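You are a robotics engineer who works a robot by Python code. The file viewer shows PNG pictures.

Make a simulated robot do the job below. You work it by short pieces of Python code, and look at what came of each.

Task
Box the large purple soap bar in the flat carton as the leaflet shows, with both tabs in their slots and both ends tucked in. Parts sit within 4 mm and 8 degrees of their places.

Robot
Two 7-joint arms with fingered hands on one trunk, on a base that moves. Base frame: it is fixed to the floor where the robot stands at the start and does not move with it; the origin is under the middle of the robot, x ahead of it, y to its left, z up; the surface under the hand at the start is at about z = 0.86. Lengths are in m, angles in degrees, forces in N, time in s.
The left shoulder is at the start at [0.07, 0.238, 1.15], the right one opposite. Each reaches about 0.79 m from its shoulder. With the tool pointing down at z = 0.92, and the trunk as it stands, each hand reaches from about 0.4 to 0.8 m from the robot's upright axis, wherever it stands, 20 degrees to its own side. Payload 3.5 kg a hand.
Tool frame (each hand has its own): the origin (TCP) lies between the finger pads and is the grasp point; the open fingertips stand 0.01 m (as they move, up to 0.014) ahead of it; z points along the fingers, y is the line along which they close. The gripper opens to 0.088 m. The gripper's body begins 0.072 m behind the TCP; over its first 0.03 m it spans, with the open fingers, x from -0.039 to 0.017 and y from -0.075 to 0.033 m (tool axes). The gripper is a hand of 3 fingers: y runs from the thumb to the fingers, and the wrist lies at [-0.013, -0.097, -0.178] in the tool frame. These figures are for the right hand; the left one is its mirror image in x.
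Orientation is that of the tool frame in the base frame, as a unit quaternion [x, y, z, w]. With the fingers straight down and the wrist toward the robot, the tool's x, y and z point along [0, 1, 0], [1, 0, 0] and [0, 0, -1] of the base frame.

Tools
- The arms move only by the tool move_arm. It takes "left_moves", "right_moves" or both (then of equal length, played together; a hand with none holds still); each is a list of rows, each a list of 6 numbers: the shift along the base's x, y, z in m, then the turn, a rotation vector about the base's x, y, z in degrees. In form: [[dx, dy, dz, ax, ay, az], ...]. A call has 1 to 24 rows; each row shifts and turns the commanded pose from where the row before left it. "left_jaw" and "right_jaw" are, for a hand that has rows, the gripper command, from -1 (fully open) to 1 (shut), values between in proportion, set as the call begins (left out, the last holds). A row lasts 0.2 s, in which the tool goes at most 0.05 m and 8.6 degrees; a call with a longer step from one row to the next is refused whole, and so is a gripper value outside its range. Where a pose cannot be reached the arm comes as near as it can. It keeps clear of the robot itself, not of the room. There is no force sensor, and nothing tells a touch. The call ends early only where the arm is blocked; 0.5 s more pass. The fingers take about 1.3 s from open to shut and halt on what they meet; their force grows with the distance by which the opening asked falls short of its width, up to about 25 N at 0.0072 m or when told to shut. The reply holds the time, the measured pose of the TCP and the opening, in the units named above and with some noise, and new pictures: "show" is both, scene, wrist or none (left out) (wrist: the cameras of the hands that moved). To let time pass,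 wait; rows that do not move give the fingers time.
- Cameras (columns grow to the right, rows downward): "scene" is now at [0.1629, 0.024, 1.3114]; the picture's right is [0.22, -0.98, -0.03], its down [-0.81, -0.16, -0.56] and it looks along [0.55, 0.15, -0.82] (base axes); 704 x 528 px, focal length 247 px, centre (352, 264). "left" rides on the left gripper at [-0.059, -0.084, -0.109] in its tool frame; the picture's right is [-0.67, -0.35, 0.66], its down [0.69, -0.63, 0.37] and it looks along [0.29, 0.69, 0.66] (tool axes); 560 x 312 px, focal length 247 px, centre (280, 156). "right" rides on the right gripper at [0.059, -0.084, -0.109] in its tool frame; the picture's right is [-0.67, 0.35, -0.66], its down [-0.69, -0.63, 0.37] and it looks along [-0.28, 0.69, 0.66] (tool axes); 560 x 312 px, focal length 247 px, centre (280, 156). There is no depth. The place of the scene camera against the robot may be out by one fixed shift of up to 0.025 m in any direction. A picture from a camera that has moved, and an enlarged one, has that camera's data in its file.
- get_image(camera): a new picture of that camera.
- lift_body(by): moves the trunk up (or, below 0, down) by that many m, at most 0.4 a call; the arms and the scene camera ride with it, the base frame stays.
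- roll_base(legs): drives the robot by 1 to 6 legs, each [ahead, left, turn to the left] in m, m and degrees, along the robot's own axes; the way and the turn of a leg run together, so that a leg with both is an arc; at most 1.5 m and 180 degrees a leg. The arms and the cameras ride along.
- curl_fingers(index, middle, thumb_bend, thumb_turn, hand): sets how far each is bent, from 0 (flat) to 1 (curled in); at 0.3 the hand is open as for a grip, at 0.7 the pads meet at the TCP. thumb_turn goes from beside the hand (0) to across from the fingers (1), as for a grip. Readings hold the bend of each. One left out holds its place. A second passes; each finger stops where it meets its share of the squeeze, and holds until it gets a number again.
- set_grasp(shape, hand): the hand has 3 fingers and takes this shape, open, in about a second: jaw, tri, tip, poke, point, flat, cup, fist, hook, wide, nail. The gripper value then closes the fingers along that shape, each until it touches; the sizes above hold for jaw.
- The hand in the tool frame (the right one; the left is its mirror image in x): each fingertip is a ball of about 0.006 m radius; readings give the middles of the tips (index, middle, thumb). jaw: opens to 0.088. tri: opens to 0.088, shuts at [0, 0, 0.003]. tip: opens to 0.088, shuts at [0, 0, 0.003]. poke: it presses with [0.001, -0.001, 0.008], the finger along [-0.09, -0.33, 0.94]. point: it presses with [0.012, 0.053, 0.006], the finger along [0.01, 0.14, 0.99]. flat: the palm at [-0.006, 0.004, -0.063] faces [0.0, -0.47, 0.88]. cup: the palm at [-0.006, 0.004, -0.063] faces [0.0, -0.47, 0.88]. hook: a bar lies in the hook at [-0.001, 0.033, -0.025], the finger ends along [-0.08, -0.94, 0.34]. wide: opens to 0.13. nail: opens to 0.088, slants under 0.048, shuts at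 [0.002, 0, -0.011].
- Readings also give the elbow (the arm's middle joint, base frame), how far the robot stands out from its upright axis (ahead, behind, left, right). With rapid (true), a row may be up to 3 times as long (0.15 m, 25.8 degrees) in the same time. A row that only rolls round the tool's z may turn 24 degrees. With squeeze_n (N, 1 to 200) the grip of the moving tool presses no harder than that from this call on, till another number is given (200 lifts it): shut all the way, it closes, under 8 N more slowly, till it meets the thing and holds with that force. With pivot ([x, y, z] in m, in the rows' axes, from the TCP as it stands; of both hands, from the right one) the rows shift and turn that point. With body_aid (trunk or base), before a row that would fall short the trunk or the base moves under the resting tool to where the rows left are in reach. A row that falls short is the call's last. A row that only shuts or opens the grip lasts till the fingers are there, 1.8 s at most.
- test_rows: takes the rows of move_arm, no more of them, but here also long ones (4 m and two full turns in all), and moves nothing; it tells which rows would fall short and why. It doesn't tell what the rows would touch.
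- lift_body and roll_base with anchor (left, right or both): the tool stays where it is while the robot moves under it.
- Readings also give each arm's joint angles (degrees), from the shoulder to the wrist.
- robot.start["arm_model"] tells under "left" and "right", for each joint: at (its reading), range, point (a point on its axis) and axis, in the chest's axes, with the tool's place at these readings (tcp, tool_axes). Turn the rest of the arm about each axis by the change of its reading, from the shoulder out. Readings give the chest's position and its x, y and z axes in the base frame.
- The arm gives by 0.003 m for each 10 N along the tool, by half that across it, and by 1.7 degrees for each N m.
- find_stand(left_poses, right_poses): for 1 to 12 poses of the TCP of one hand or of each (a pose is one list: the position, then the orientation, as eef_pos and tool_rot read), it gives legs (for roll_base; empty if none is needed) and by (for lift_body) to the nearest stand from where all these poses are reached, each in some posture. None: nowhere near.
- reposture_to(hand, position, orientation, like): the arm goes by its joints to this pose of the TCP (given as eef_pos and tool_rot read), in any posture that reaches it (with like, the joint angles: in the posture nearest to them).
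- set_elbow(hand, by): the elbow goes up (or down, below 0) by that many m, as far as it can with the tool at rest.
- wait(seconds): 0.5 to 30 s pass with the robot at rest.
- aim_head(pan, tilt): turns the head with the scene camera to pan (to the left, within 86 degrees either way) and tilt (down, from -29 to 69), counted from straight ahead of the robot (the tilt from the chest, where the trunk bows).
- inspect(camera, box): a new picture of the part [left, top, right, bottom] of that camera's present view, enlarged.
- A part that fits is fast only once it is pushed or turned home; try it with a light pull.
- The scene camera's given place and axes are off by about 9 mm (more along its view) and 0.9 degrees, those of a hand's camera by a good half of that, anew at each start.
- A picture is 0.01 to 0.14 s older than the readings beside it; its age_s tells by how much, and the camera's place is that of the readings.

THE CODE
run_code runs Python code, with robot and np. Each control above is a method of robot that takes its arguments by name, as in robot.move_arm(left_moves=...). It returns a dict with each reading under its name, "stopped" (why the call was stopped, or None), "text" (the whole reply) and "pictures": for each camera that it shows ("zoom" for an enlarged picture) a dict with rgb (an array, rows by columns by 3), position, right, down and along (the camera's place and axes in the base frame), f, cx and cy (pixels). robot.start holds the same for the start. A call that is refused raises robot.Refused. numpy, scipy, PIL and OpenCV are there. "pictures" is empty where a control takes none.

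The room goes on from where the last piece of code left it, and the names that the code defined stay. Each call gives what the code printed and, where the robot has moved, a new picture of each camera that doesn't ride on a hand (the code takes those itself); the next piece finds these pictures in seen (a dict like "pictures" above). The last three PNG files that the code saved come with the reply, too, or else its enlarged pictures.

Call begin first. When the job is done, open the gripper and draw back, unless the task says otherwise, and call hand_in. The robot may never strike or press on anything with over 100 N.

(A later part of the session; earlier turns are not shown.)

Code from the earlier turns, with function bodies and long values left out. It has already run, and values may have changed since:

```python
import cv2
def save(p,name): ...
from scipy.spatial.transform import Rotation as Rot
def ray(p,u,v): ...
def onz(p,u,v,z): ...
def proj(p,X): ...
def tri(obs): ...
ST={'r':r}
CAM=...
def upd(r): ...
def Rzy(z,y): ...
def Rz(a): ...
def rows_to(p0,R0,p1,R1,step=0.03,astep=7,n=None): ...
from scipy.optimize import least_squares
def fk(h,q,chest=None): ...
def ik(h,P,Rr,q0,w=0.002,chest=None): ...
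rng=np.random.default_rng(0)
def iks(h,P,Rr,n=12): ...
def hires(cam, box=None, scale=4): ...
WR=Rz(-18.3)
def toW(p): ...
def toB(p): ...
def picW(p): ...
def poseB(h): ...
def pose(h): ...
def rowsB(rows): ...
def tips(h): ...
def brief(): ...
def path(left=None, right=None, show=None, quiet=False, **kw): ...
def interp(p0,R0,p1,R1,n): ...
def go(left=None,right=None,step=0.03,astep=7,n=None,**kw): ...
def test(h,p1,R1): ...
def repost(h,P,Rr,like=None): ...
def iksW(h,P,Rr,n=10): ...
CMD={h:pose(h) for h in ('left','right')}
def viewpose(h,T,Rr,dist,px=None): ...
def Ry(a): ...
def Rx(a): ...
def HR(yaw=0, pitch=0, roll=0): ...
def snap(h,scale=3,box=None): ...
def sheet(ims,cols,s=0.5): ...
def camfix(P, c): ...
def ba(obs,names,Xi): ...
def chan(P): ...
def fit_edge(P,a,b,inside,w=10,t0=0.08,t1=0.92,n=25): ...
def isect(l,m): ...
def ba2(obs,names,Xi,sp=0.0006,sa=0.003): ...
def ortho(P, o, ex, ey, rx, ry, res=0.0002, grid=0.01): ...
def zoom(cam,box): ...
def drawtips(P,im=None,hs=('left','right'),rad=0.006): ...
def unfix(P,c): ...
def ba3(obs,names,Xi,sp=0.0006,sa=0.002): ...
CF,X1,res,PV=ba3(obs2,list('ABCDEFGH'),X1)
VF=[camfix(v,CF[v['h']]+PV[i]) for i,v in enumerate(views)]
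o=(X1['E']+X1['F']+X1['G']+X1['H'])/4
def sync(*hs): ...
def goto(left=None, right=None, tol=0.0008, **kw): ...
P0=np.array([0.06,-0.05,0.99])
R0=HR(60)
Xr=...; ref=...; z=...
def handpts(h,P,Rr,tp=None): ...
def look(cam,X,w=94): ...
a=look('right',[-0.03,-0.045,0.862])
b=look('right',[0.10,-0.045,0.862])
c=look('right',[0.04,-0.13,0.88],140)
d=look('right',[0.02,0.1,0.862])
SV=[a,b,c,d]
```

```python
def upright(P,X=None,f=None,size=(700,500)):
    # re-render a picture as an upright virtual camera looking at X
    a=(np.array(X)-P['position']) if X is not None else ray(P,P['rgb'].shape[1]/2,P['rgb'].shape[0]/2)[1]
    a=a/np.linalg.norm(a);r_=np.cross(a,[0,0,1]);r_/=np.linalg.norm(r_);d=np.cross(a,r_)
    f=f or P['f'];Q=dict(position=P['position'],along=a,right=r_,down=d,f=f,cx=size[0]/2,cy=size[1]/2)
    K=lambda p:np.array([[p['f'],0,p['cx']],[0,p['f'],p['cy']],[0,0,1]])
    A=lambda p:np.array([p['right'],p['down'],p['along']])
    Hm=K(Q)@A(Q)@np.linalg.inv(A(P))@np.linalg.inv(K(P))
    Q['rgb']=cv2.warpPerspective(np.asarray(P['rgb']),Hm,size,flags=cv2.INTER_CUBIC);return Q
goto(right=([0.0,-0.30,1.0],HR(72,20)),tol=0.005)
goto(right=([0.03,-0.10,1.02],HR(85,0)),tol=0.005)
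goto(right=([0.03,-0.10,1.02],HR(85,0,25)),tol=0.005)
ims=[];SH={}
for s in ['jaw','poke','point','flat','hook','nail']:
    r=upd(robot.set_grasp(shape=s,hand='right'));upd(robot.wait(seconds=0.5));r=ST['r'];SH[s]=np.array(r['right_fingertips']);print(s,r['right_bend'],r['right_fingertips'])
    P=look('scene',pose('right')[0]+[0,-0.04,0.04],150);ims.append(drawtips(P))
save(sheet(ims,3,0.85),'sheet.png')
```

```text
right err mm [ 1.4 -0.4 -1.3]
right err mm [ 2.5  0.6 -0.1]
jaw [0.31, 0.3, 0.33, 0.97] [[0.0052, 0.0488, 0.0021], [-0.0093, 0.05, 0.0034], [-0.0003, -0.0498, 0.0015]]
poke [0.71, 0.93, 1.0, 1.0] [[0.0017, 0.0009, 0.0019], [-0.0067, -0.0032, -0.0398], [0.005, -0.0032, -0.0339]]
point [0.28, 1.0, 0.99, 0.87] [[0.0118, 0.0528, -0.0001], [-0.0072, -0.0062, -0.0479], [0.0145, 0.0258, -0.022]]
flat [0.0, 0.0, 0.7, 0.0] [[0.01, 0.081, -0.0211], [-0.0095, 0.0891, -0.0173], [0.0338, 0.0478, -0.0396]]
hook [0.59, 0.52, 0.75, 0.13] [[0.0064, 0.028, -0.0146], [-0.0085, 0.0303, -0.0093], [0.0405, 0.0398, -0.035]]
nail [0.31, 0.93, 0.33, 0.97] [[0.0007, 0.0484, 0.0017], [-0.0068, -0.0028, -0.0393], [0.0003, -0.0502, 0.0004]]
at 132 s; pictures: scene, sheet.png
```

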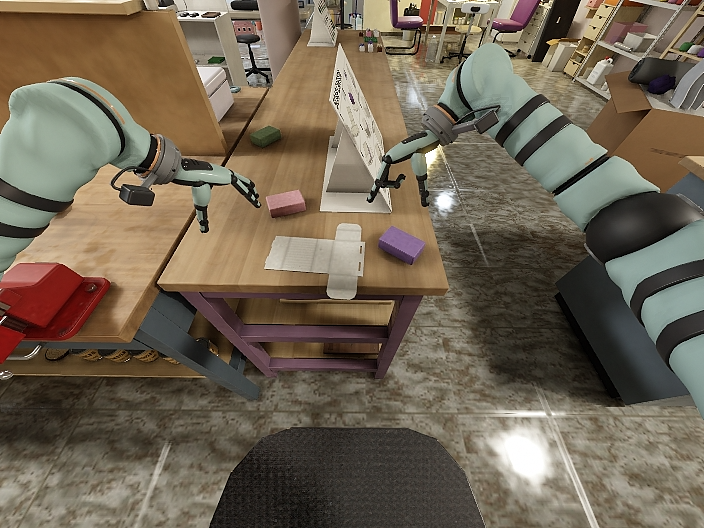

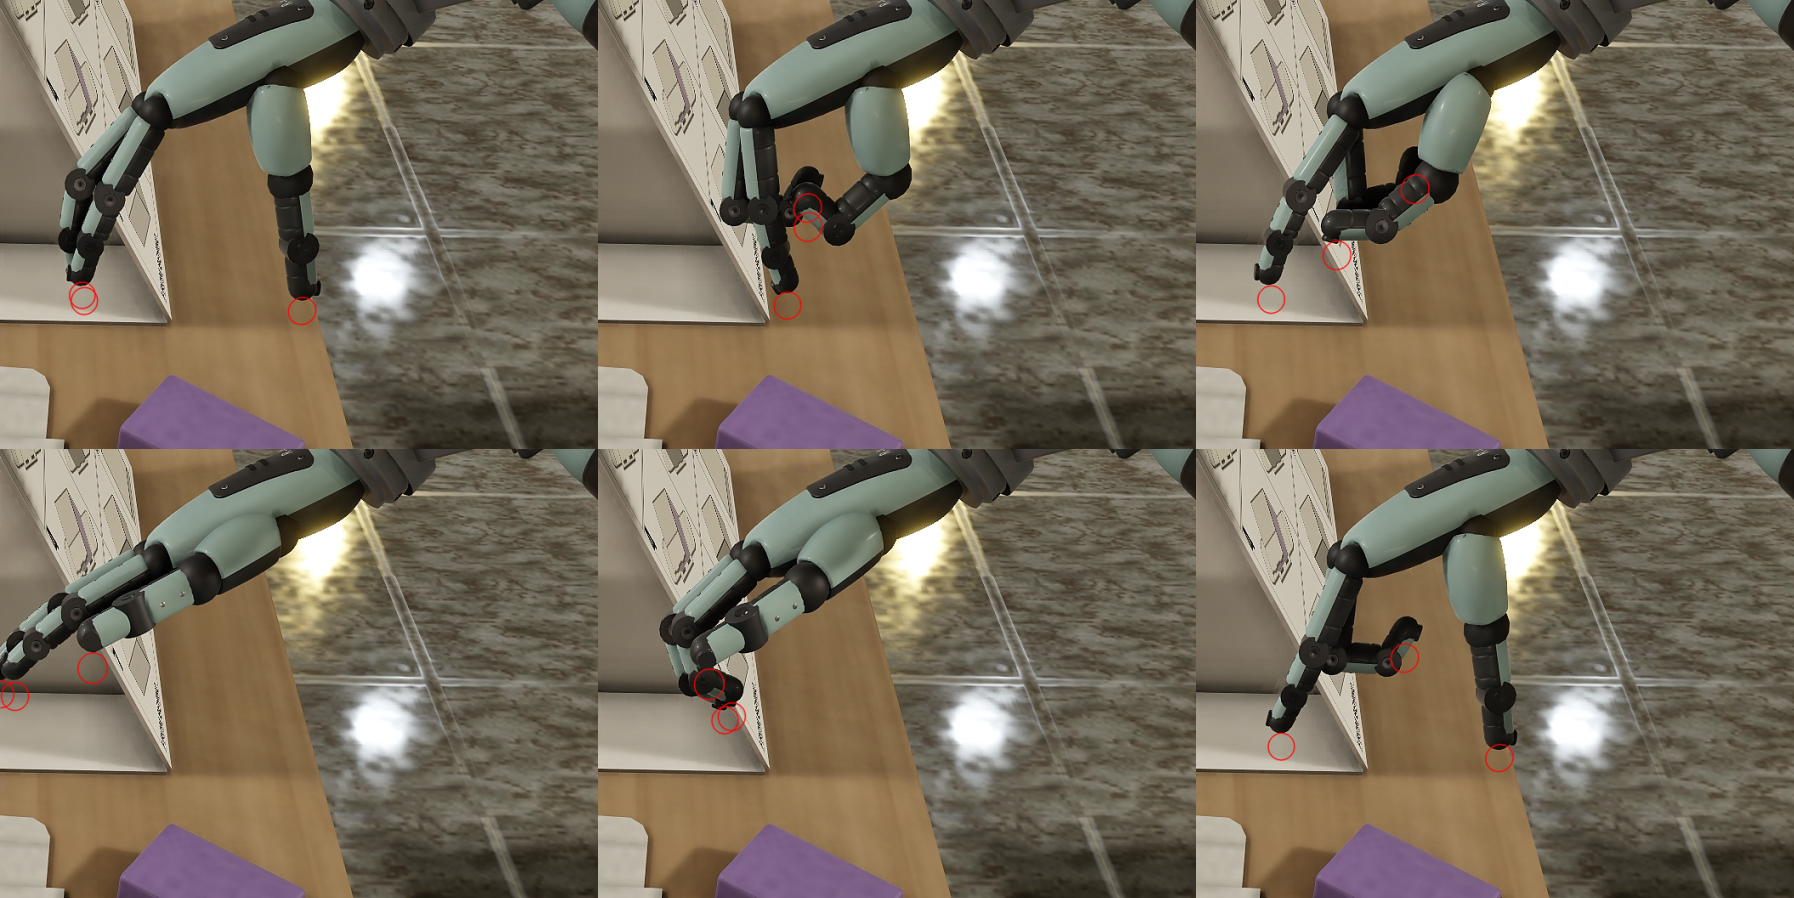

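```python
goto(right=([0.03,-0.03,1.0],HR(85,0,0)),tol=0.005,right_jaw=0.2)
upd(robot.wait(seconds=1));r=ST['r'];print(r['right_bend'],r['right_fingertips'],r['right_width'])
P,Rr=viewpose('left',pose('right')[0],HR(-10,30),0.20)
print(P,handpts('left',P,Rr))
print(ik('left',toB(P),WR*Rr,ST['r']['left_joint angles']))
a=look('scene',pose('right')[0],118);SC=[(a,tips('right'))]
b=look('right',tips('right')[0],94)
save(sheet([drawtips(a),drawtips(b)],2,1.3),'sheet.png')
```

```text
right err mm [-0.6 -1.5  0.1]
[0.63, 0.93, 0.43, 1.0] [[0.0012, 0.0237, -0.0116], [-0.0067, -0.0026, -0.0402], [0.0004, -0.0227, -0.0108]] 0.0345
[-0.0007  0.0554  1.0478] {'idx': array([0.041, 0.043, 1.071]), 'mid': array([0.045, 0.057, 1.07 ]), 'thb': array([-0.043,  0.063,  1.022]), 'cam': array([-0.136,  0.019,  1.1  ]), 'wrist': array([-0.169,  0.098,  1.153]), 'b1': array([-0.102,  0.113,  1.088]), 'b2': array([-0.112,  0.058,  1.088])}
(array([  48.4033,   26.4005,  -29.0316,  133.4448,   45.4339, -118.6225,   83.0891]), np.float64(9.034877454751113e-06), np.float64(0.004739628515145015), array([0.3516, 0.5148, 0.9571]))
at 136 s; pictures: scene, sheet.png
```

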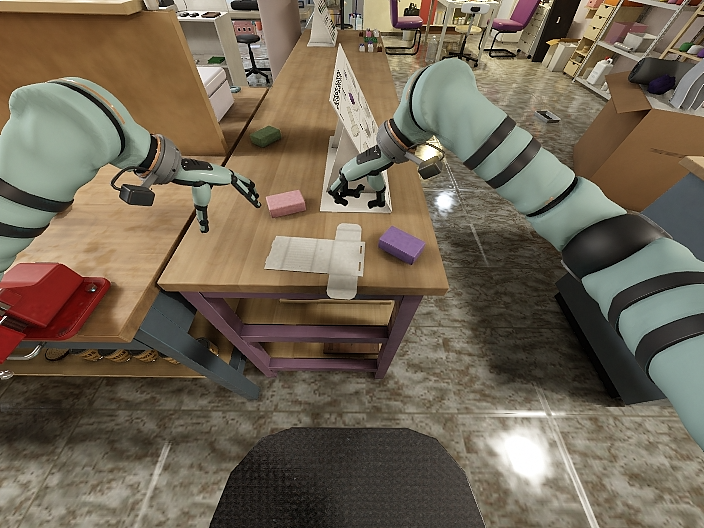

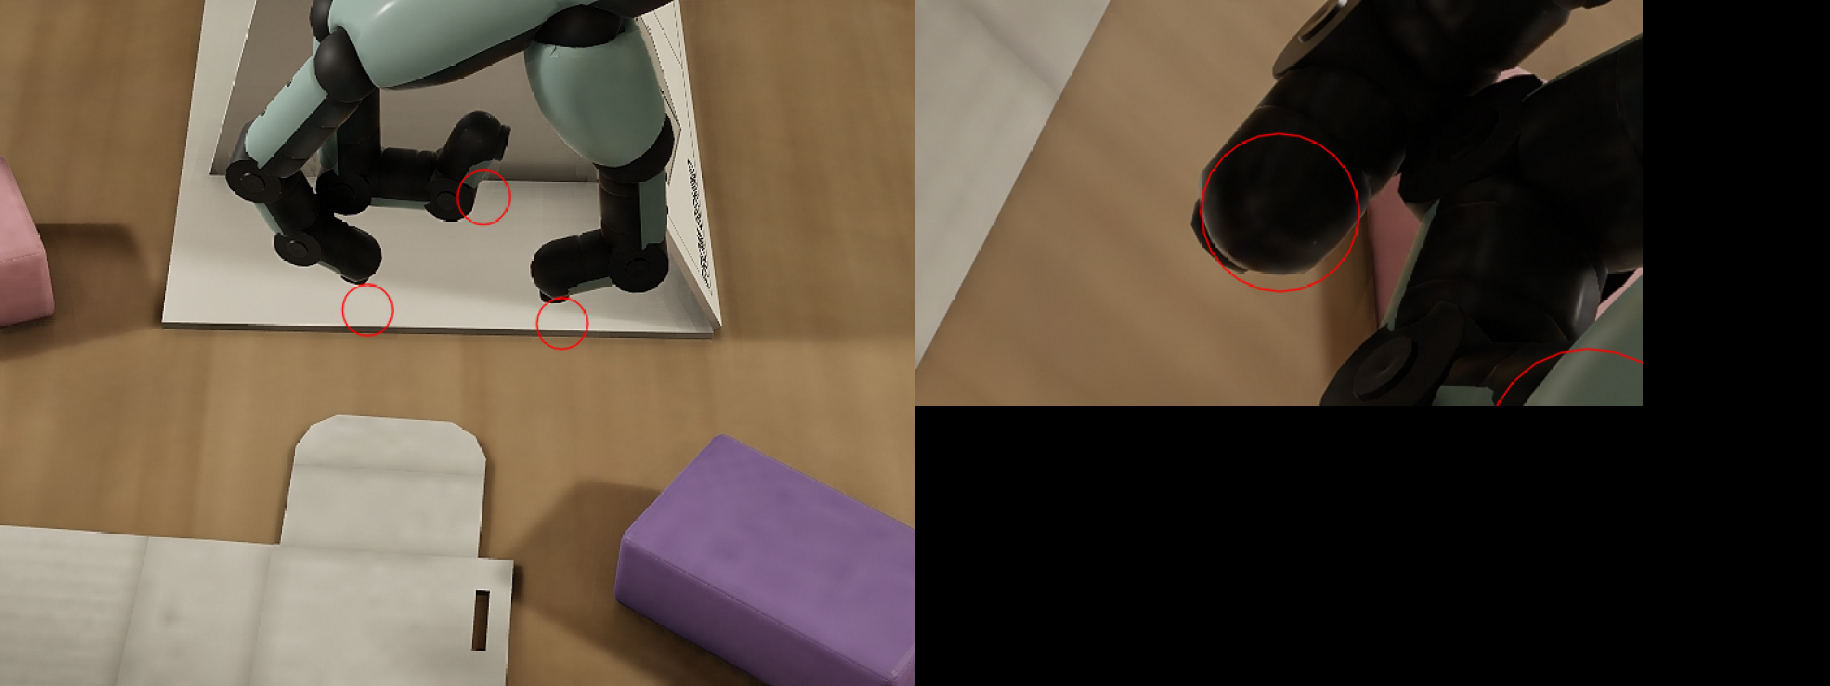

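```python
goto(right=([0.0,-0.2,1.02],HR(60)),tol=0.005)
upd(robot.set_grasp(shape='jaw',hand='right'))
Pz=zoom('scene',[255,205,385,303])
Pw=zoom('scene',[340,205,457,293])
save(Pz,'a.png');save(Pw,'b.png')
```

```text
right err mm [-0.4 -0.9  0.9]
at 139 s; pictures: scene, a.png, b.png
```

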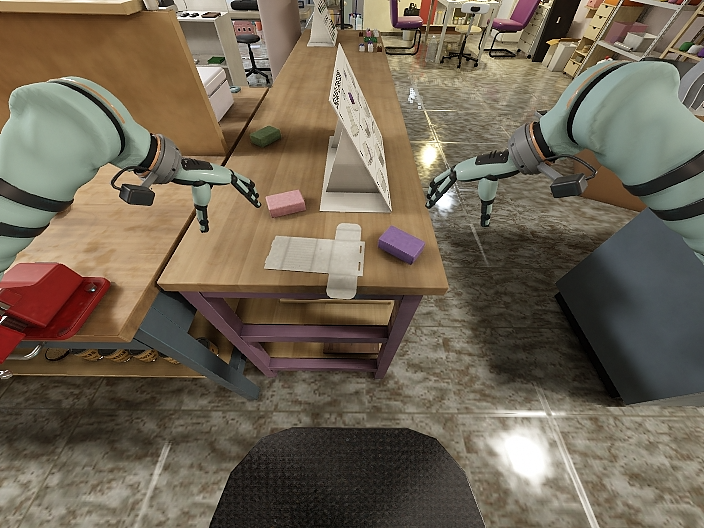

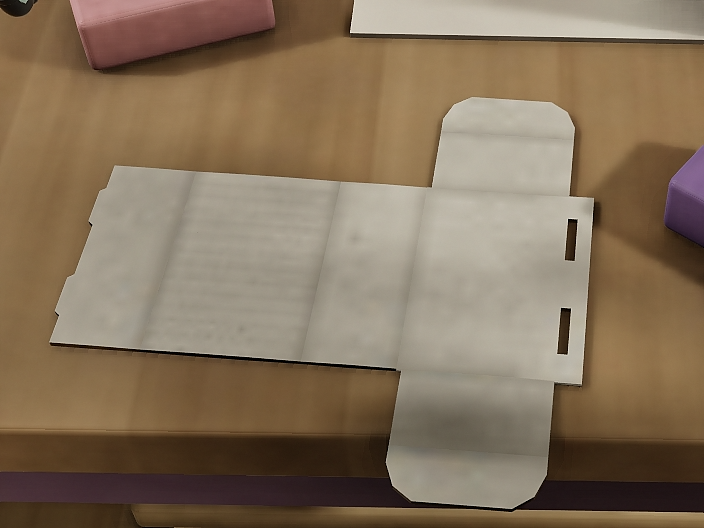

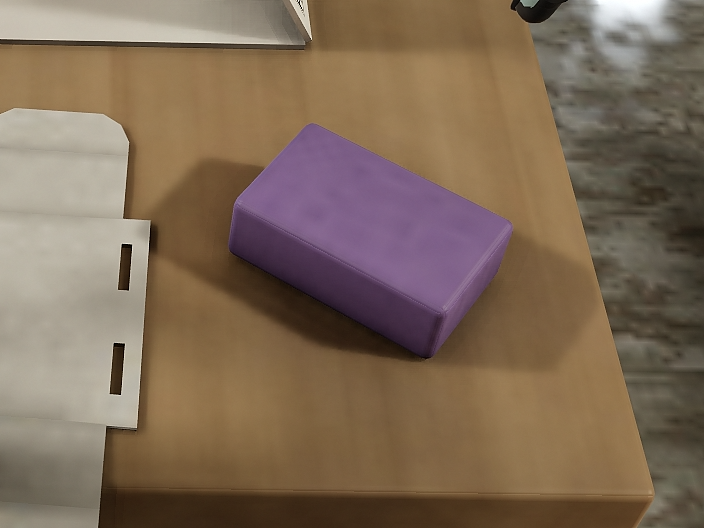

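```python
pk=dict(A=(50,343),B=(114,165),C=(582,384),D=(594,198),E=(554,382),F=(570,196),G=(401,371),H=(432,187))
def sfix(P,c):
    Q=dict(P);Q['position']=np.array(P['position'])+c[:3];dR=Rot.from_rotvec(c[3:6])
    for k in('right','down','along'): Q[k]=dR.apply(P[k])
    return Q
def f(c):
    res=[];Q=sfix(Pz,c)
    for k,uv in pk.items(): res+=list((proj(Q,X1[k])-uv)/1.0)
    Q=sfix(SC[0][0],c)
    for t,uv in zip(SC[0][1],[(357,256),(482,135),(555,270)]): res+=list((proj(Q,t)-np.array(uv)/1.3)/4)
    return np.r_[res,c[:3]/0.02,c[3:]/0.016]
s=least_squares(f,np.zeros(6),x_scale=0.01);CF['scene']=s.x;print(s.x,s.fun.round(1))
def zoom(cam,box):
    P=picW(robot.inspect(camera=cam,box=[int(b) for b in box])['pictures']['zoom'])
    return fixpic(cam,P)
def fixpic(cam,P):
    if cam=='scene': return sfix(P,CF['scene'])
    P['tool']=pose(cam);P['h']=cam;return camfix(P,CF[cam])
def full(cam): return fixpic(cam,picW(robot.get_image(camera=cam)['pictures'][cam]))
def look(cam,X,w=None):
    W,H=(704,528) if cam=='scene' else (560,312);w=w or W//6+1
    c=proj(full(cam),X);h=w*H/W
    x0=int(np.clip(c[0]-w/2,0,W-w));y0=int(np.clip(c[1]-h/2,0,H-h))
    return zoom(cam,[x0,y0,x0+w,y0+round(h)])
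Pw2=sfix(Pw,CF['scene'])
# soap: fit a rounded box to its silhouette in several views
def soapmask(P):
    a=np.asarray(P['rgb']).astype(float)+4
    m=((a[...,2]/a[...,1])>1.12)&((a[...,2]/a[...,0])>0.93)
    m=cv2.morphologyEx(m.astype(np.uint8),cv2.MORPH_OPEN,np.ones((3,3)))
    n,lab,st,_=cv2.connectedComponentsWithStats(m);return (lab==1+np.argmax(st[1:,4])).astype(np.uint8)
def soap_fit(Ps,x0,fix=None,z0=0.860):
    # support-function fit; x = cx,cy,yaw,L,W,H,r
    data=[]
    for P in Ps:
        c=max(cv2.findContours(soapmask(P),cv2.RETR_EXTERNAL,cv2.CHAIN_APPROX_NONE)[0],key=len)[:,0].astype(float)
        for a in np.arange(0,6.283,0.1):
            d=np.array([np.cos(a),np.sin(a)]);k=np.argmax(c@d);u=c[k]+0.5*d
            if min(u)<3 or u[0]>P['rgb'].shape[1]-4 or u[1]>P['rgb'].shape[0]-4: continue
            o_,r1=ray(P,*u);_,r2=ray(P,*(u+20*np.array([-d[1],d[0]])));n=np.cross(r1,r2);n/=np.linalg.norm(n)
            if n@(ray(P,*(u+10*d))[1])<0:n=-n
            data.append(np.r_[n,n@o_])
    D=np.array(data)
    def f(x):
        if fix is not None: x=np.r_[x,fix]
        A=Rz(x[2]).as_matrix();c=np.array([x[0],x[1],z0+x[5]/2]);hs=x[3:6]/2-x[6]
        return (D[:,:3]@c+np.abs(D[:,:3]@A)@hs+x[6]-D[:,3])*1000
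    s=least_squares(f,x0,loss='soft_l1',f_scale=0.3,x_scale=[.01,.01,5,.01,.01,.01,.001][:len(x0)]);return s.x,np.median(np.abs(s.fun))
for Ps in ([Pw2,VF[9],VF[10],VF[11],VF[12],SV[2]],[VF[9],VF[10],VF[11],VF[12]],[Pw2,SV[2]]):
    print(soap_fit(Ps,[0.05,-0.14,55,0.09,0.057,0.032,0.003]))
```

```text
[-0.0088  0.0011 -0.0117 -0.0112 -0.0047  0.0018] [-1.   0.3  0.9  0.4 -0.1  0.5  0.4 -0.8  0.2  0.7 -0.4 -0.2  0.4 -1.6 -0.3  0.3  0.7 -0.1 -0.7  1.   0.3  0.2 -0.4  0.1 -0.6 -0.7 -0.3  0.1]
(array([ 0.0515, -0.1357, 53.9371,  0.0923,  0.0576,  0.0324,  0.0055]), np.float64(0.22618243335161686))
(array([ 0.0516, -0.1359, 54.1176,  0.0917,  0.057 ,  0.0322,  0.0048]), np.float64(0.20124847589211847))
(array([ 0.0514, -0.1356, 53.9149,  0.0929,  0.0586,  0.0323,  0.0062]), np.float64(0.2145141281807983))
at 139 s; pictures: none, as the robot has not moved
```

```python
ZT=0.8602
BX=dict(x=o[0],y=o[1],yaw=-3.8,back=0,lid=0,front=0,wR=0,tR=0,wL=0,tL=0)
SOAP=dict(x=0.0515,y=-0.1357,yaw=54.0,z=ZT)
def C2W(p,B=None):
    B=B or BX;return Rz(B['yaw']).apply(np.array(p,float)/1000)+[B['x'],B['y'],ZT]
def W2C(p,B=None):
    B=B or BX;return Rz(B['yaw']).inv().apply(np.array(p,float)-[B['x'],B['y'],ZT])*1000
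def frames(B=None):
    # per panel: origin, along, across, inner normal (carton frame, mm)
    B=B or BX;F={};up=np.array([0,0,1.])
    F['base']=(np.array([0,0,1.]),np.array([0,1.,0]),np.array([1.,0,0]),up)
    def chain(o,d,c,items):
        a=0
        for n,l in items:
            a+=np.radians(B[n]);u=d*np.cos(a)+up*np.sin(a);nn=-d*np.sin(a)+up*np.cos(a);F[n]=(o,u,c,nn);o=o+u*l
    chain(np.array([0,33,1.]),np.array([0,1.,0]),np.array([1.,0,0]),[('back',39),('lid',65.7),('front',38)])
    chain(np.array([50.7,0,1.]),np.array([1.,0,0]),np.array([0,1.,0]),[('wR',35.5),('tR',24)])
    chain(np.array([-50.7,0,1.]),np.array([-1.,0,0]),np.array([0,1.,0]),[('wL',35.5),('tL',24)])
    return F
rect=lambda l,w:[(0,-w),(l,-w),(l,w),(0,w)]
tuck=[(0,-31),(8.5,-31),(18,-27),(24,-19),(24,19),(18,27),(8.5,31),(0,31)]
OUT={'base':[[(-42,-50.7),(33,-50.7),(33,50.7),(-42,50.7)],[(-35.2,13),(-31.2,13),(-31.2,37),(-35.2,37)],[(-35.2,-13),(-31.2,-13),(-31.2,-37),(-35.2,-37)]],
'back':[rect(39,50)],'lid':[rect(65.7,50)],'front':[[(0,-50),(38,-50),(38,-36),(40.4,-34),(40.4,-16),(38,-14),(38,14),(40.4,16),(40.4,34),(38,36),(38,50),(0,50)]],'wR':[rect(35.5,31)],'wL':[rect(35.5,31)],'tR':[tuck],'tL':[tuck]}
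def ppt(n,s,c,t=0,B=None):
    o_,u,cc,nn=frames(B)[n];return C2W(o_+u*s+cc*c+nn*t,B)
def poly(im,P,X,col,closed=True):
    pts=np.array([proj(P,x) for x in X])
    if np.abs(pts).max()<2e4 and min((np.array(X)-P['position'])@P['along'])>0.01: cv2.polylines(im,[np.int32(pts*16)],closed,col,1,cv2.LINE_AA,4)
def overlay(P,B=None,soap=False,tp=True,only=None):
    B=B or BX;im=np.ascontiguousarray(P['rgb']).copy();F=frames(B)
    for n,ps in OUT.items():
        if only and n not in only: continue
        o_,u,cc,nn=F[n];sg=1 if (W2C(P['position'],B)-o_)@nn>0 else -1
        for p in ps: poly(im,P,[C2W(o_+u*s+cc*c+nn*sg,B) for s,c in p],(0,255,0) if sg>0 else (0,200,255))
    if soap:
        for z in (0,0.0323): poly(im,P,[Rz(SOAP['yaw']).apply([a*.046,b*.0287,z])+[SOAP['x'],SOAP['y'],SOAP['z']] for a,b in((1,1),(1,-1),(-1,-1),(-1,1))],(255,255,0))
    if tp: drawtips(P,im)
    return im
def tipl(h,k): return np.array(ST['r'][h+'_fingertips'])[k] if np.isscalar(k) else np.array(ST['r'][h+'_fingertips'])[list(k)].mean(0)
def at(h,k,X,Rr): return (np.array(X,float)-Rr.apply(tipl(h,k)),Rr)
upd(robot.set_grasp(shape='poke',hand='left'));upd(robot.set_grasp(shape='flat',hand='right'));upd(robot.wait(seconds=0.5))
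print(ST['r']['left_fingertips'],ST['r']['right_fingertips'])
RL=HR(-60,10);RR=HR(72,30)
tl=at('left',0,C2W([-20,0,25]),RL);tr=at('right',1,[-0.11,-0.06,0.90],RR)
print(handpts('left',*tl));print(handpts('right',*tr))
print(test('left',*tl));print(test('right',*tr))
save(overlay(look('scene',C2W([0,50,0]),140)),'a.png')
```

```text
[[-0.0021, 0.0004, 0.0029], [0.0076, -0.003, -0.0394], [-0.0046, -0.0023, -0.0336]] [[0.0103, 0.0786, -0.0175], [-0.009, 0.0896, -0.016], [0.0345, 0.0475, -0.0396]]
{'idx': array([ 0.003, -0.006,  0.885]), 'mid': array([0.006, 0.008, 0.926]), 'thb': array([-0.004,  0.   ,  0.921]), 'cam': array([-0.098,  0.054,  0.981]), 'wrist': array([-0.048,  0.112,  1.046]), 'b1': array([-0.007,  0.093,  0.964]), 'b2': array([-0.055,  0.065,  0.964])}
{'idx': array([-0.132, -0.064,  0.896]), 'mid': array([-0.11, -0.06,  0.9 ]), 'thb': array([-0.166, -0.092,  0.899]), 'cam': array([-0.235, -0.226,  0.894]), 'wrist': array([-0.181, -0.292,  0.947]), 'b1': array([-0.137, -0.24 ,  0.882]), 'b2': array([-0.19 , -0.223,  0.882])}
every row is in reach
left fingertips at the last pose, as now bent (base frame): [[0.46, 0.152, 0.885], [0.468, 0.165, 0.926], [0.455, 0.16, 0.921]]
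every row is in reach
right fingertips at the last pose, as now bent (base frame): [[0.316, 0.142, 0.896], [0.337, 0.138, 0.899], [0.274, 0.126, 0.899]]
at 142 s; pictures: scene, a.png
```

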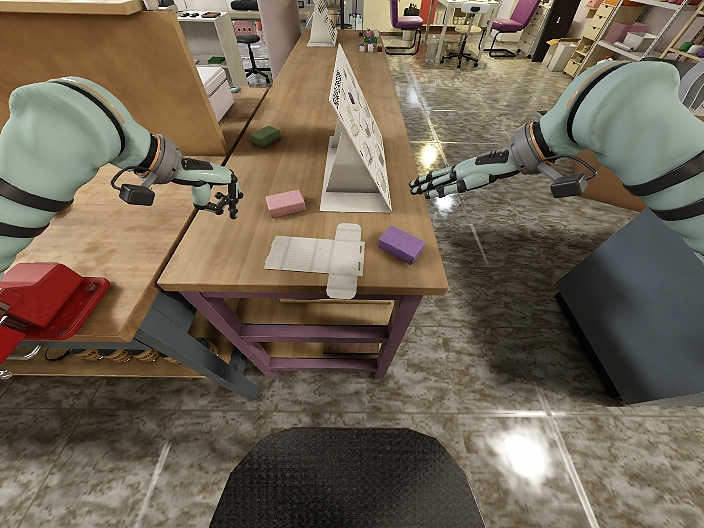

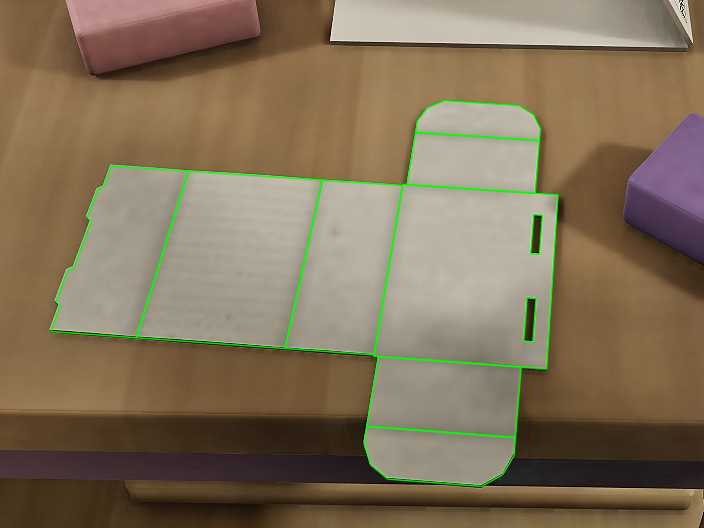

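```python
goto(right=(tr[0]+[0,0,0.08],tr[1]),left=(tl[0]+[0,0,0.04],tl[1]),tol=0.004)
goto(right=(tr[0]+[0,0,-0.02],tr[1]),left=at('left',0,C2W([-20,0,2+6+5]),RL))
def views3(X,ws=118,wh=140,cams=('scene','left','right'),ov=True,name='a.png',**k):
    ims=[];Ps={}
    for c in cams:
        P=look(c,X,ws if c=='scene' else wh)
        if c!='scene': P=upright(P,X,size=(600,528))
        Ps[c]=P;ims.append(overlay(P,**k) if ov else np.asarray(P['rgb']))
    save(np.hstack(ims),name);return Ps
Ps=views3(C2W([-50,0,5]));print(W2C(tips('left')[0]),W2C(tips('right')[1]))
```

```text
left err mm [-0.7 -1.3 -1. ]
right err mm [-1.4  2.1 -1.6]
right err mm [ 1.6 -0.9 -0.1]
[-20.2166  -0.5673  13.4265] [-127.6256  -61.5556   19.4543]
at 149 s; pictures: scene, a.png
```

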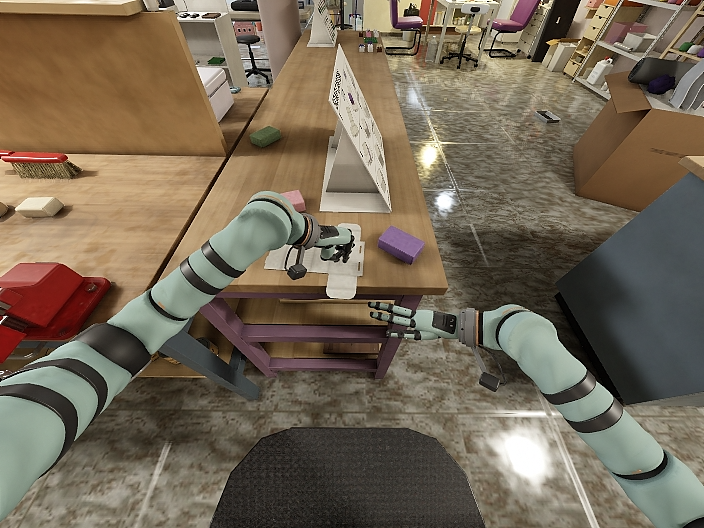

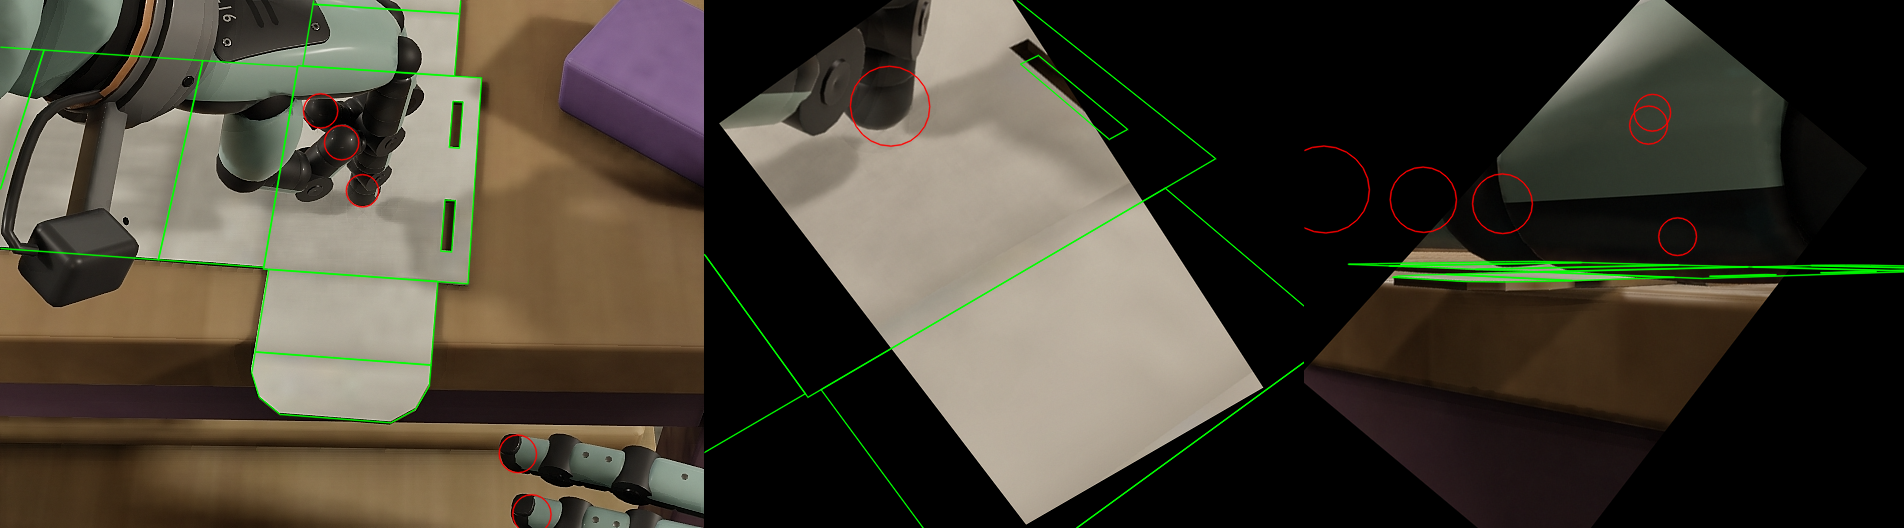

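```python
PL=CMD['left'][0].copy()
for dz in (-0.003,-0.005,-0.007,-0.009):
    go(left=(PL+[0,0,dz],None),quiet=True);r=ST['r']
    print(dz,W2C(tips('left')[0]).round(1),((pose('left')[0]-CMD['left'][0])*1000).round(1),r['left_bend'],r['left_fingertips'][0])
Ps=views3(C2W([-20,0,5]),wh=100,cams=('scene','left'))
```

```text
-0.003 [-19.4   1.2   9.9] [ 0.7  1.1 -0.1] [0.71, 0.93, 1.0, 1.0] [-0.0021, 0.0004, 0.0029]
-0.005 [-19.5  -0.1   7.9] [ 0.4 -0.1 -0.1] [0.71, 0.93, 1.0, 1.0] [-0.0021, 0.0004, 0.0029]
-0.007 [-19.2  -0.2   7.7] [ 0.5 -0.4  1.7] [0.71, 0.93, 1.0, 1.0] [-0.0018, 0.0004, 0.0029]
-0.009 [-20.2  -0.6   7.6] [-0.2  0.2  3.7] [0.7, 0.93, 1.0, 1.0] [-0.0025, 0.001, 0.0031]
at 151 s; pictures: scene, a.png
```

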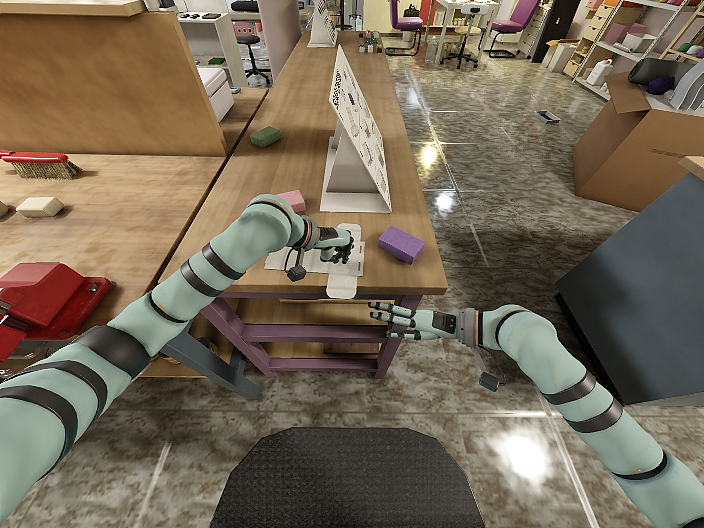

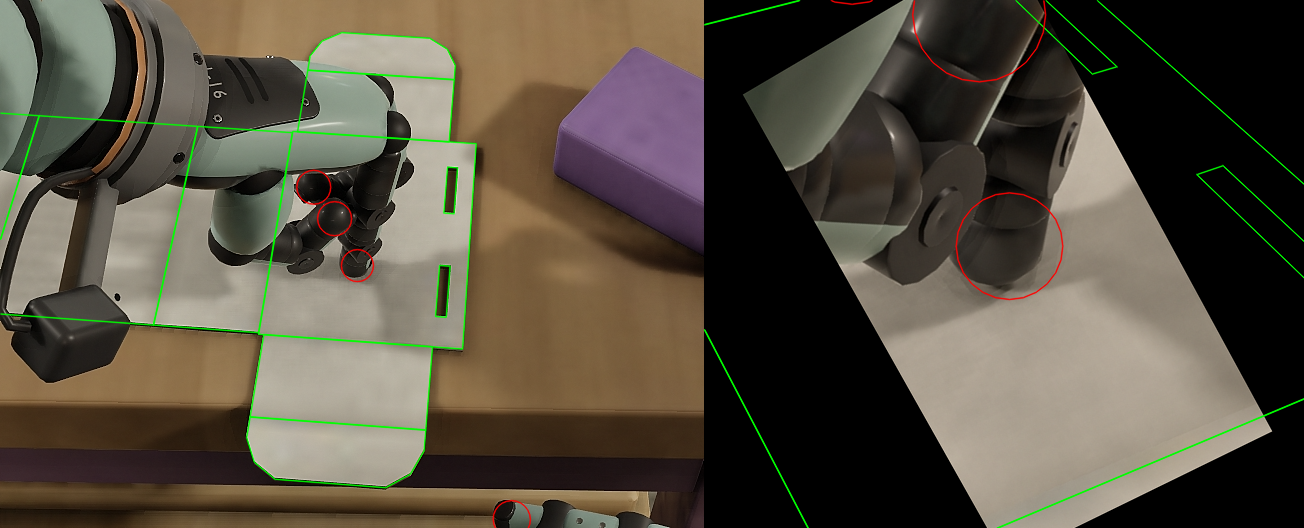

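```python
go(left=(PL+[0,0,-0.0075],None),quiet=True)
goto(right=at('right',1,C2W([-125,-55,-14]),RR),tol=0.003)
goto(right=at('right',1,C2W([-101,-3,-13]),RR),step=0.015,tol=0.002)
def arcL(th,r=50,y=-3,off=7):
    t=np.radians(th);return C2W([-50.7-r*np.cos(t)-off*np.sin(t),y,1+r*np.sin(t)-off*np.cos(t)])
path(right=[at('right',1,arcL(t),RR) for t in np.arange(-4,41,4)])
print(W2C(tips('right')[1]),W2C(arcL(40)),ST['r']['right_fingertips'])
BX['wL']=40
Ps=views3(C2W([-70,0,15]),wh=180)
```

```text
right err mm [-0.9  0.6  1.1]
right err mm [ 0.7 -0.1  1.8]
[-93.2658  -4.6769  26.5597] [-93.5017  -3.      27.7771] [[0.01, 0.081, -0.021], [-0.0089, 0.0885, -0.0156], [0.0345, 0.0475, -0.0396]]
at 157 s; pictures: scene, a.png
```

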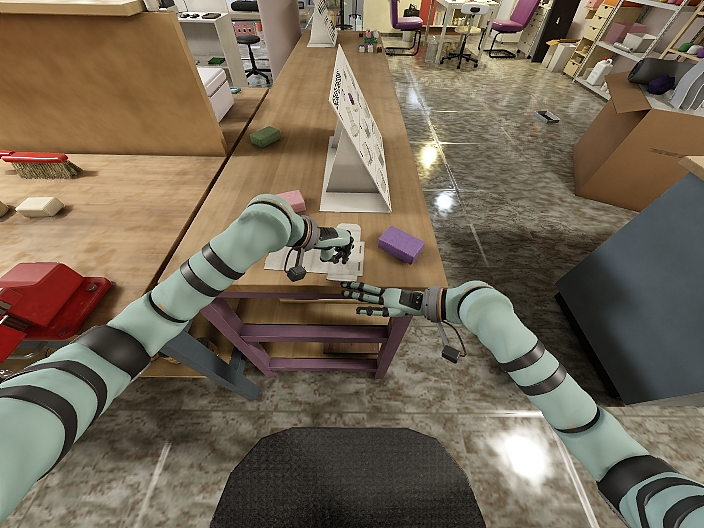

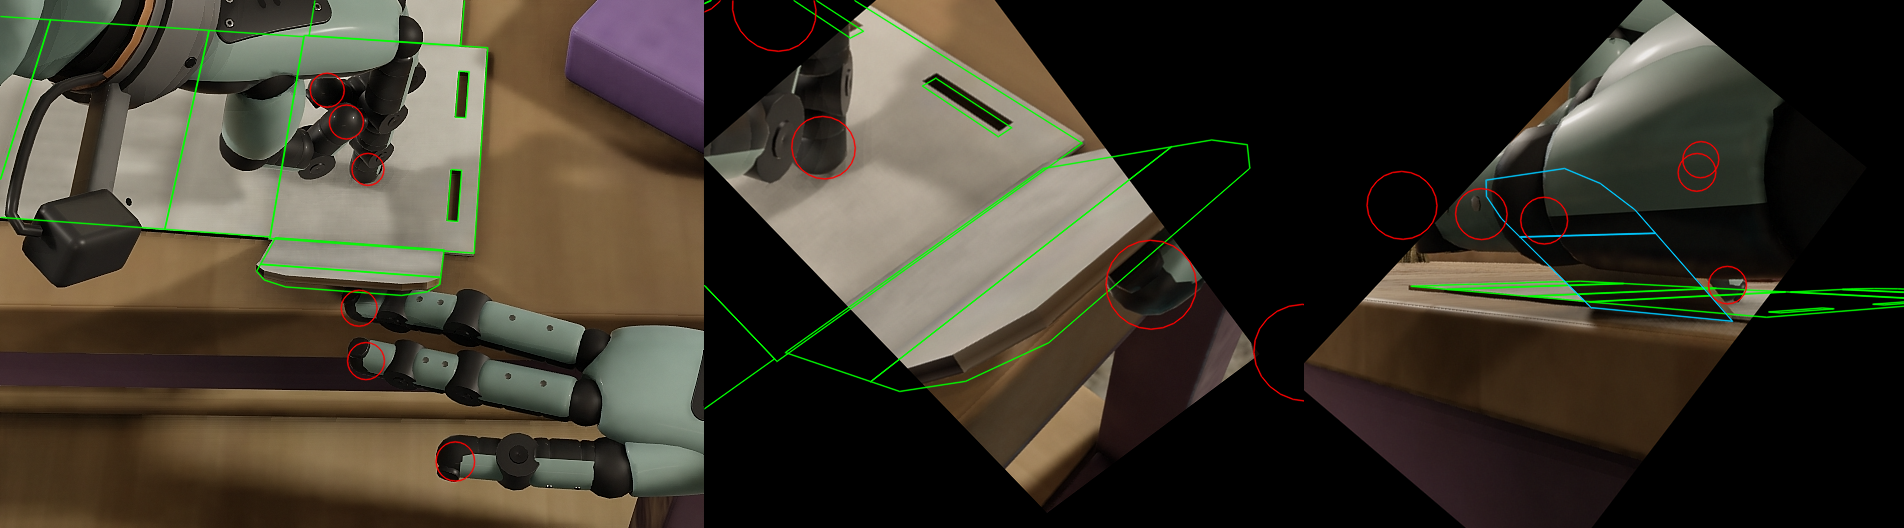

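```python
Pup=Ps
path(right=[at('right',1,arcL(t),RR) for t in np.arange(36,-9,-4)])
upd(robot.wait(seconds=1))
BX['wL']=20
Ps=views3(C2W([-70,0,15]),wh=200,cams=('scene','left'))
```

```text
right err mm [ 2.  -0.   1.2] deg 0.4
at 161 s; pictures: scene, a.png
```

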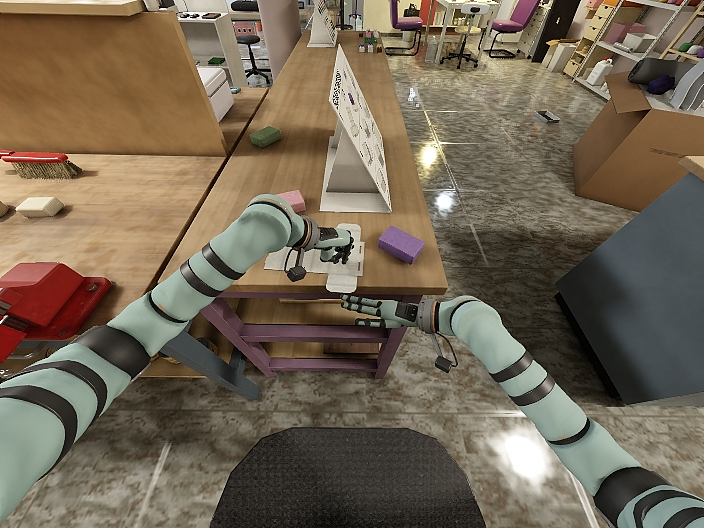

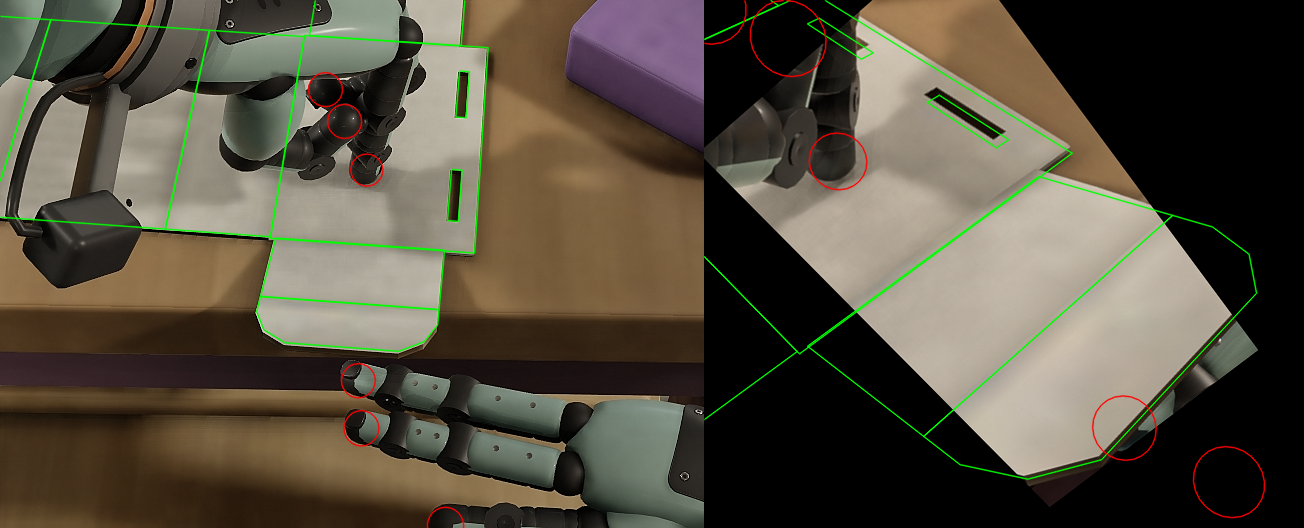

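```python
def edge_pts(B,names,P,skip=None):
    out=[];F=frames(B)
    for n in names:
        o_,u,cc,nn=F[n];sg=1 if (W2C(P['position'],B)-o_)@nn>0 else -1
        for s,c in OUT[n][0]: out.append(C2W(o_+u*s+cc*c+nn*sg,B))
    return np.array(out)
path(right=[at('right',1,arcL(t,r=30,off=8),RR) for t in [5]][:0]+[at('right',1,arcL(t,r=48,off=7),RR) for t in np.arange(0,66,5)])
Pa=upright(look('left',C2W([-65,0,25]),260),C2W([-65,0,25]),size=(600,528));Sa=look('scene',C2W([-65,0,25]))
path(right=[at('right',1,arcL(t,r=48,off=7),RR) for t in np.arange(60,9,-5)])
upd(robot.wait(seconds=1))
Pb=upright(look('left',C2W([-65,0,25]),260),C2W([-65,0,25]),size=(600,528));Sb=look('scene',C2W([-65,0,25]))
save(sheet([overlay(Sa,dict(BX,wL=68,tL=7)),overlay(Pa,dict(BX,wL=68,tL=7)),overlay(Sb,dict(BX,wL=42)),overlay(Pb,dict(BX,wL=42))],2,1),'a.png')
```

```text
right err mm [ 3.1 -0.6  0.4] deg 0.4
at 169 s; pictures: scene, a.png
```

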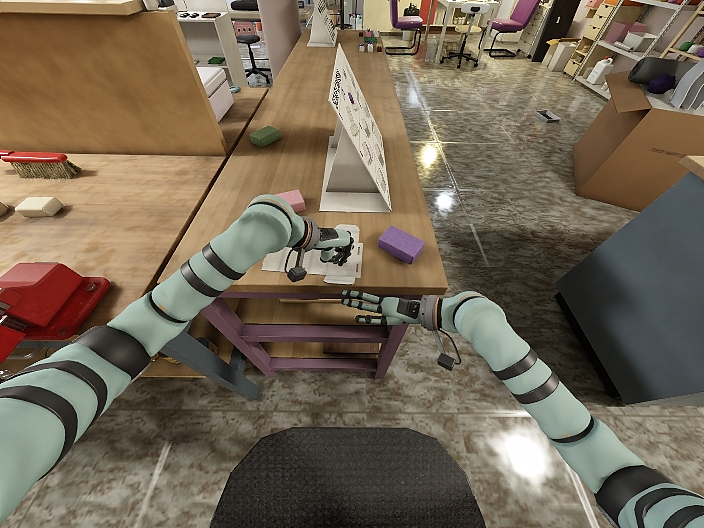

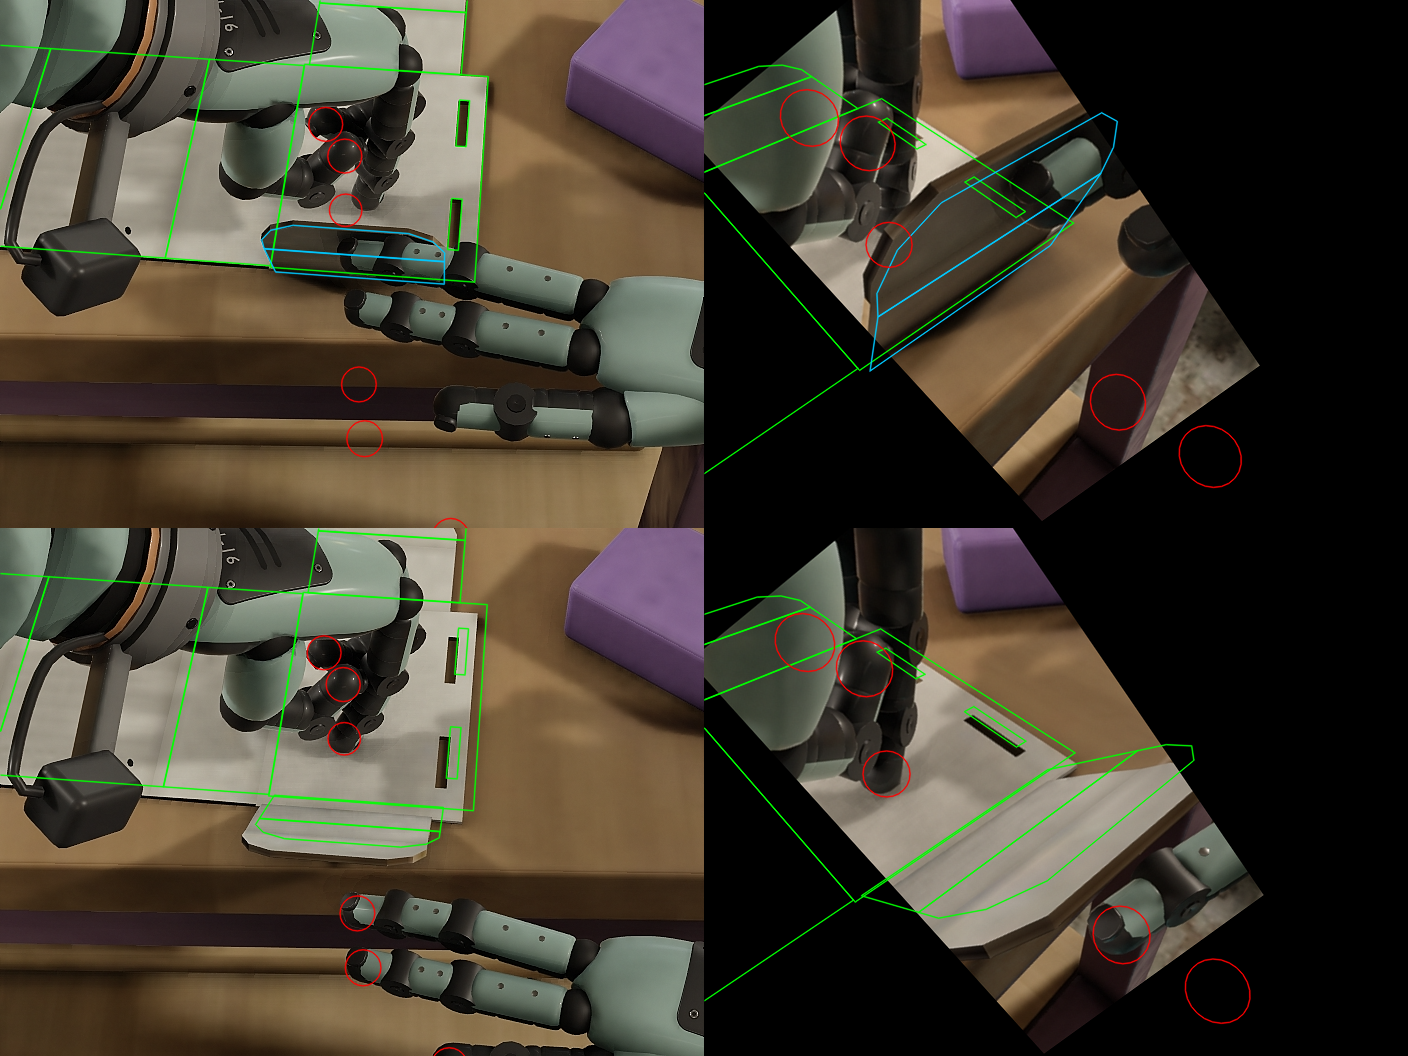

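```python
print(ST['r']['left_bend'],ST['r']['left_fingertips'],((pose('left')[0]-CMD['left'][0])*1000).round(1),ST['r']['chest position'])
go(left=(CMD['left'][0]+[0,0,0.012],None),step=0.004,quiet=True)
upd(robot.wait(seconds=1));print(ST['r']['left_bend'],ST['r']['left_fingertips'])
Sc=look('scene',C2W([-40,0,10]))
Pc=fixpic('left',picW(hires('left',[280,0,560,312],2)))
save(cv2.resize(np.asarray(Sc['rgb']),None,fx=2,fy=2,interpolation=cv2.INTER_CUBIC),'a.png');save(cv2.resize(Pc['rgb'],None,fx=2,fy=2,interpolation=cv2.INTER_CUBIC),'b.png')
```

```text
[0.76, 0.93, 1.0, 1.0] [[-0.0045, -0.0089, -0.0032], [0.0076, -0.003, -0.0394], [-0.0045, -0.0029, -0.0338]] [-0.3  0.4 -0.1] [-0.0022, 0.2866, 1.1497]
[0.71, 0.93, 1.0, 1.0] [[-0.0019, 0.0011, 0.0022], [0.0076, -0.003, -0.0394], [-0.0047, -0.0036, -0.0344]]
at 171 s; pictures: scene, a.png, b.png
```

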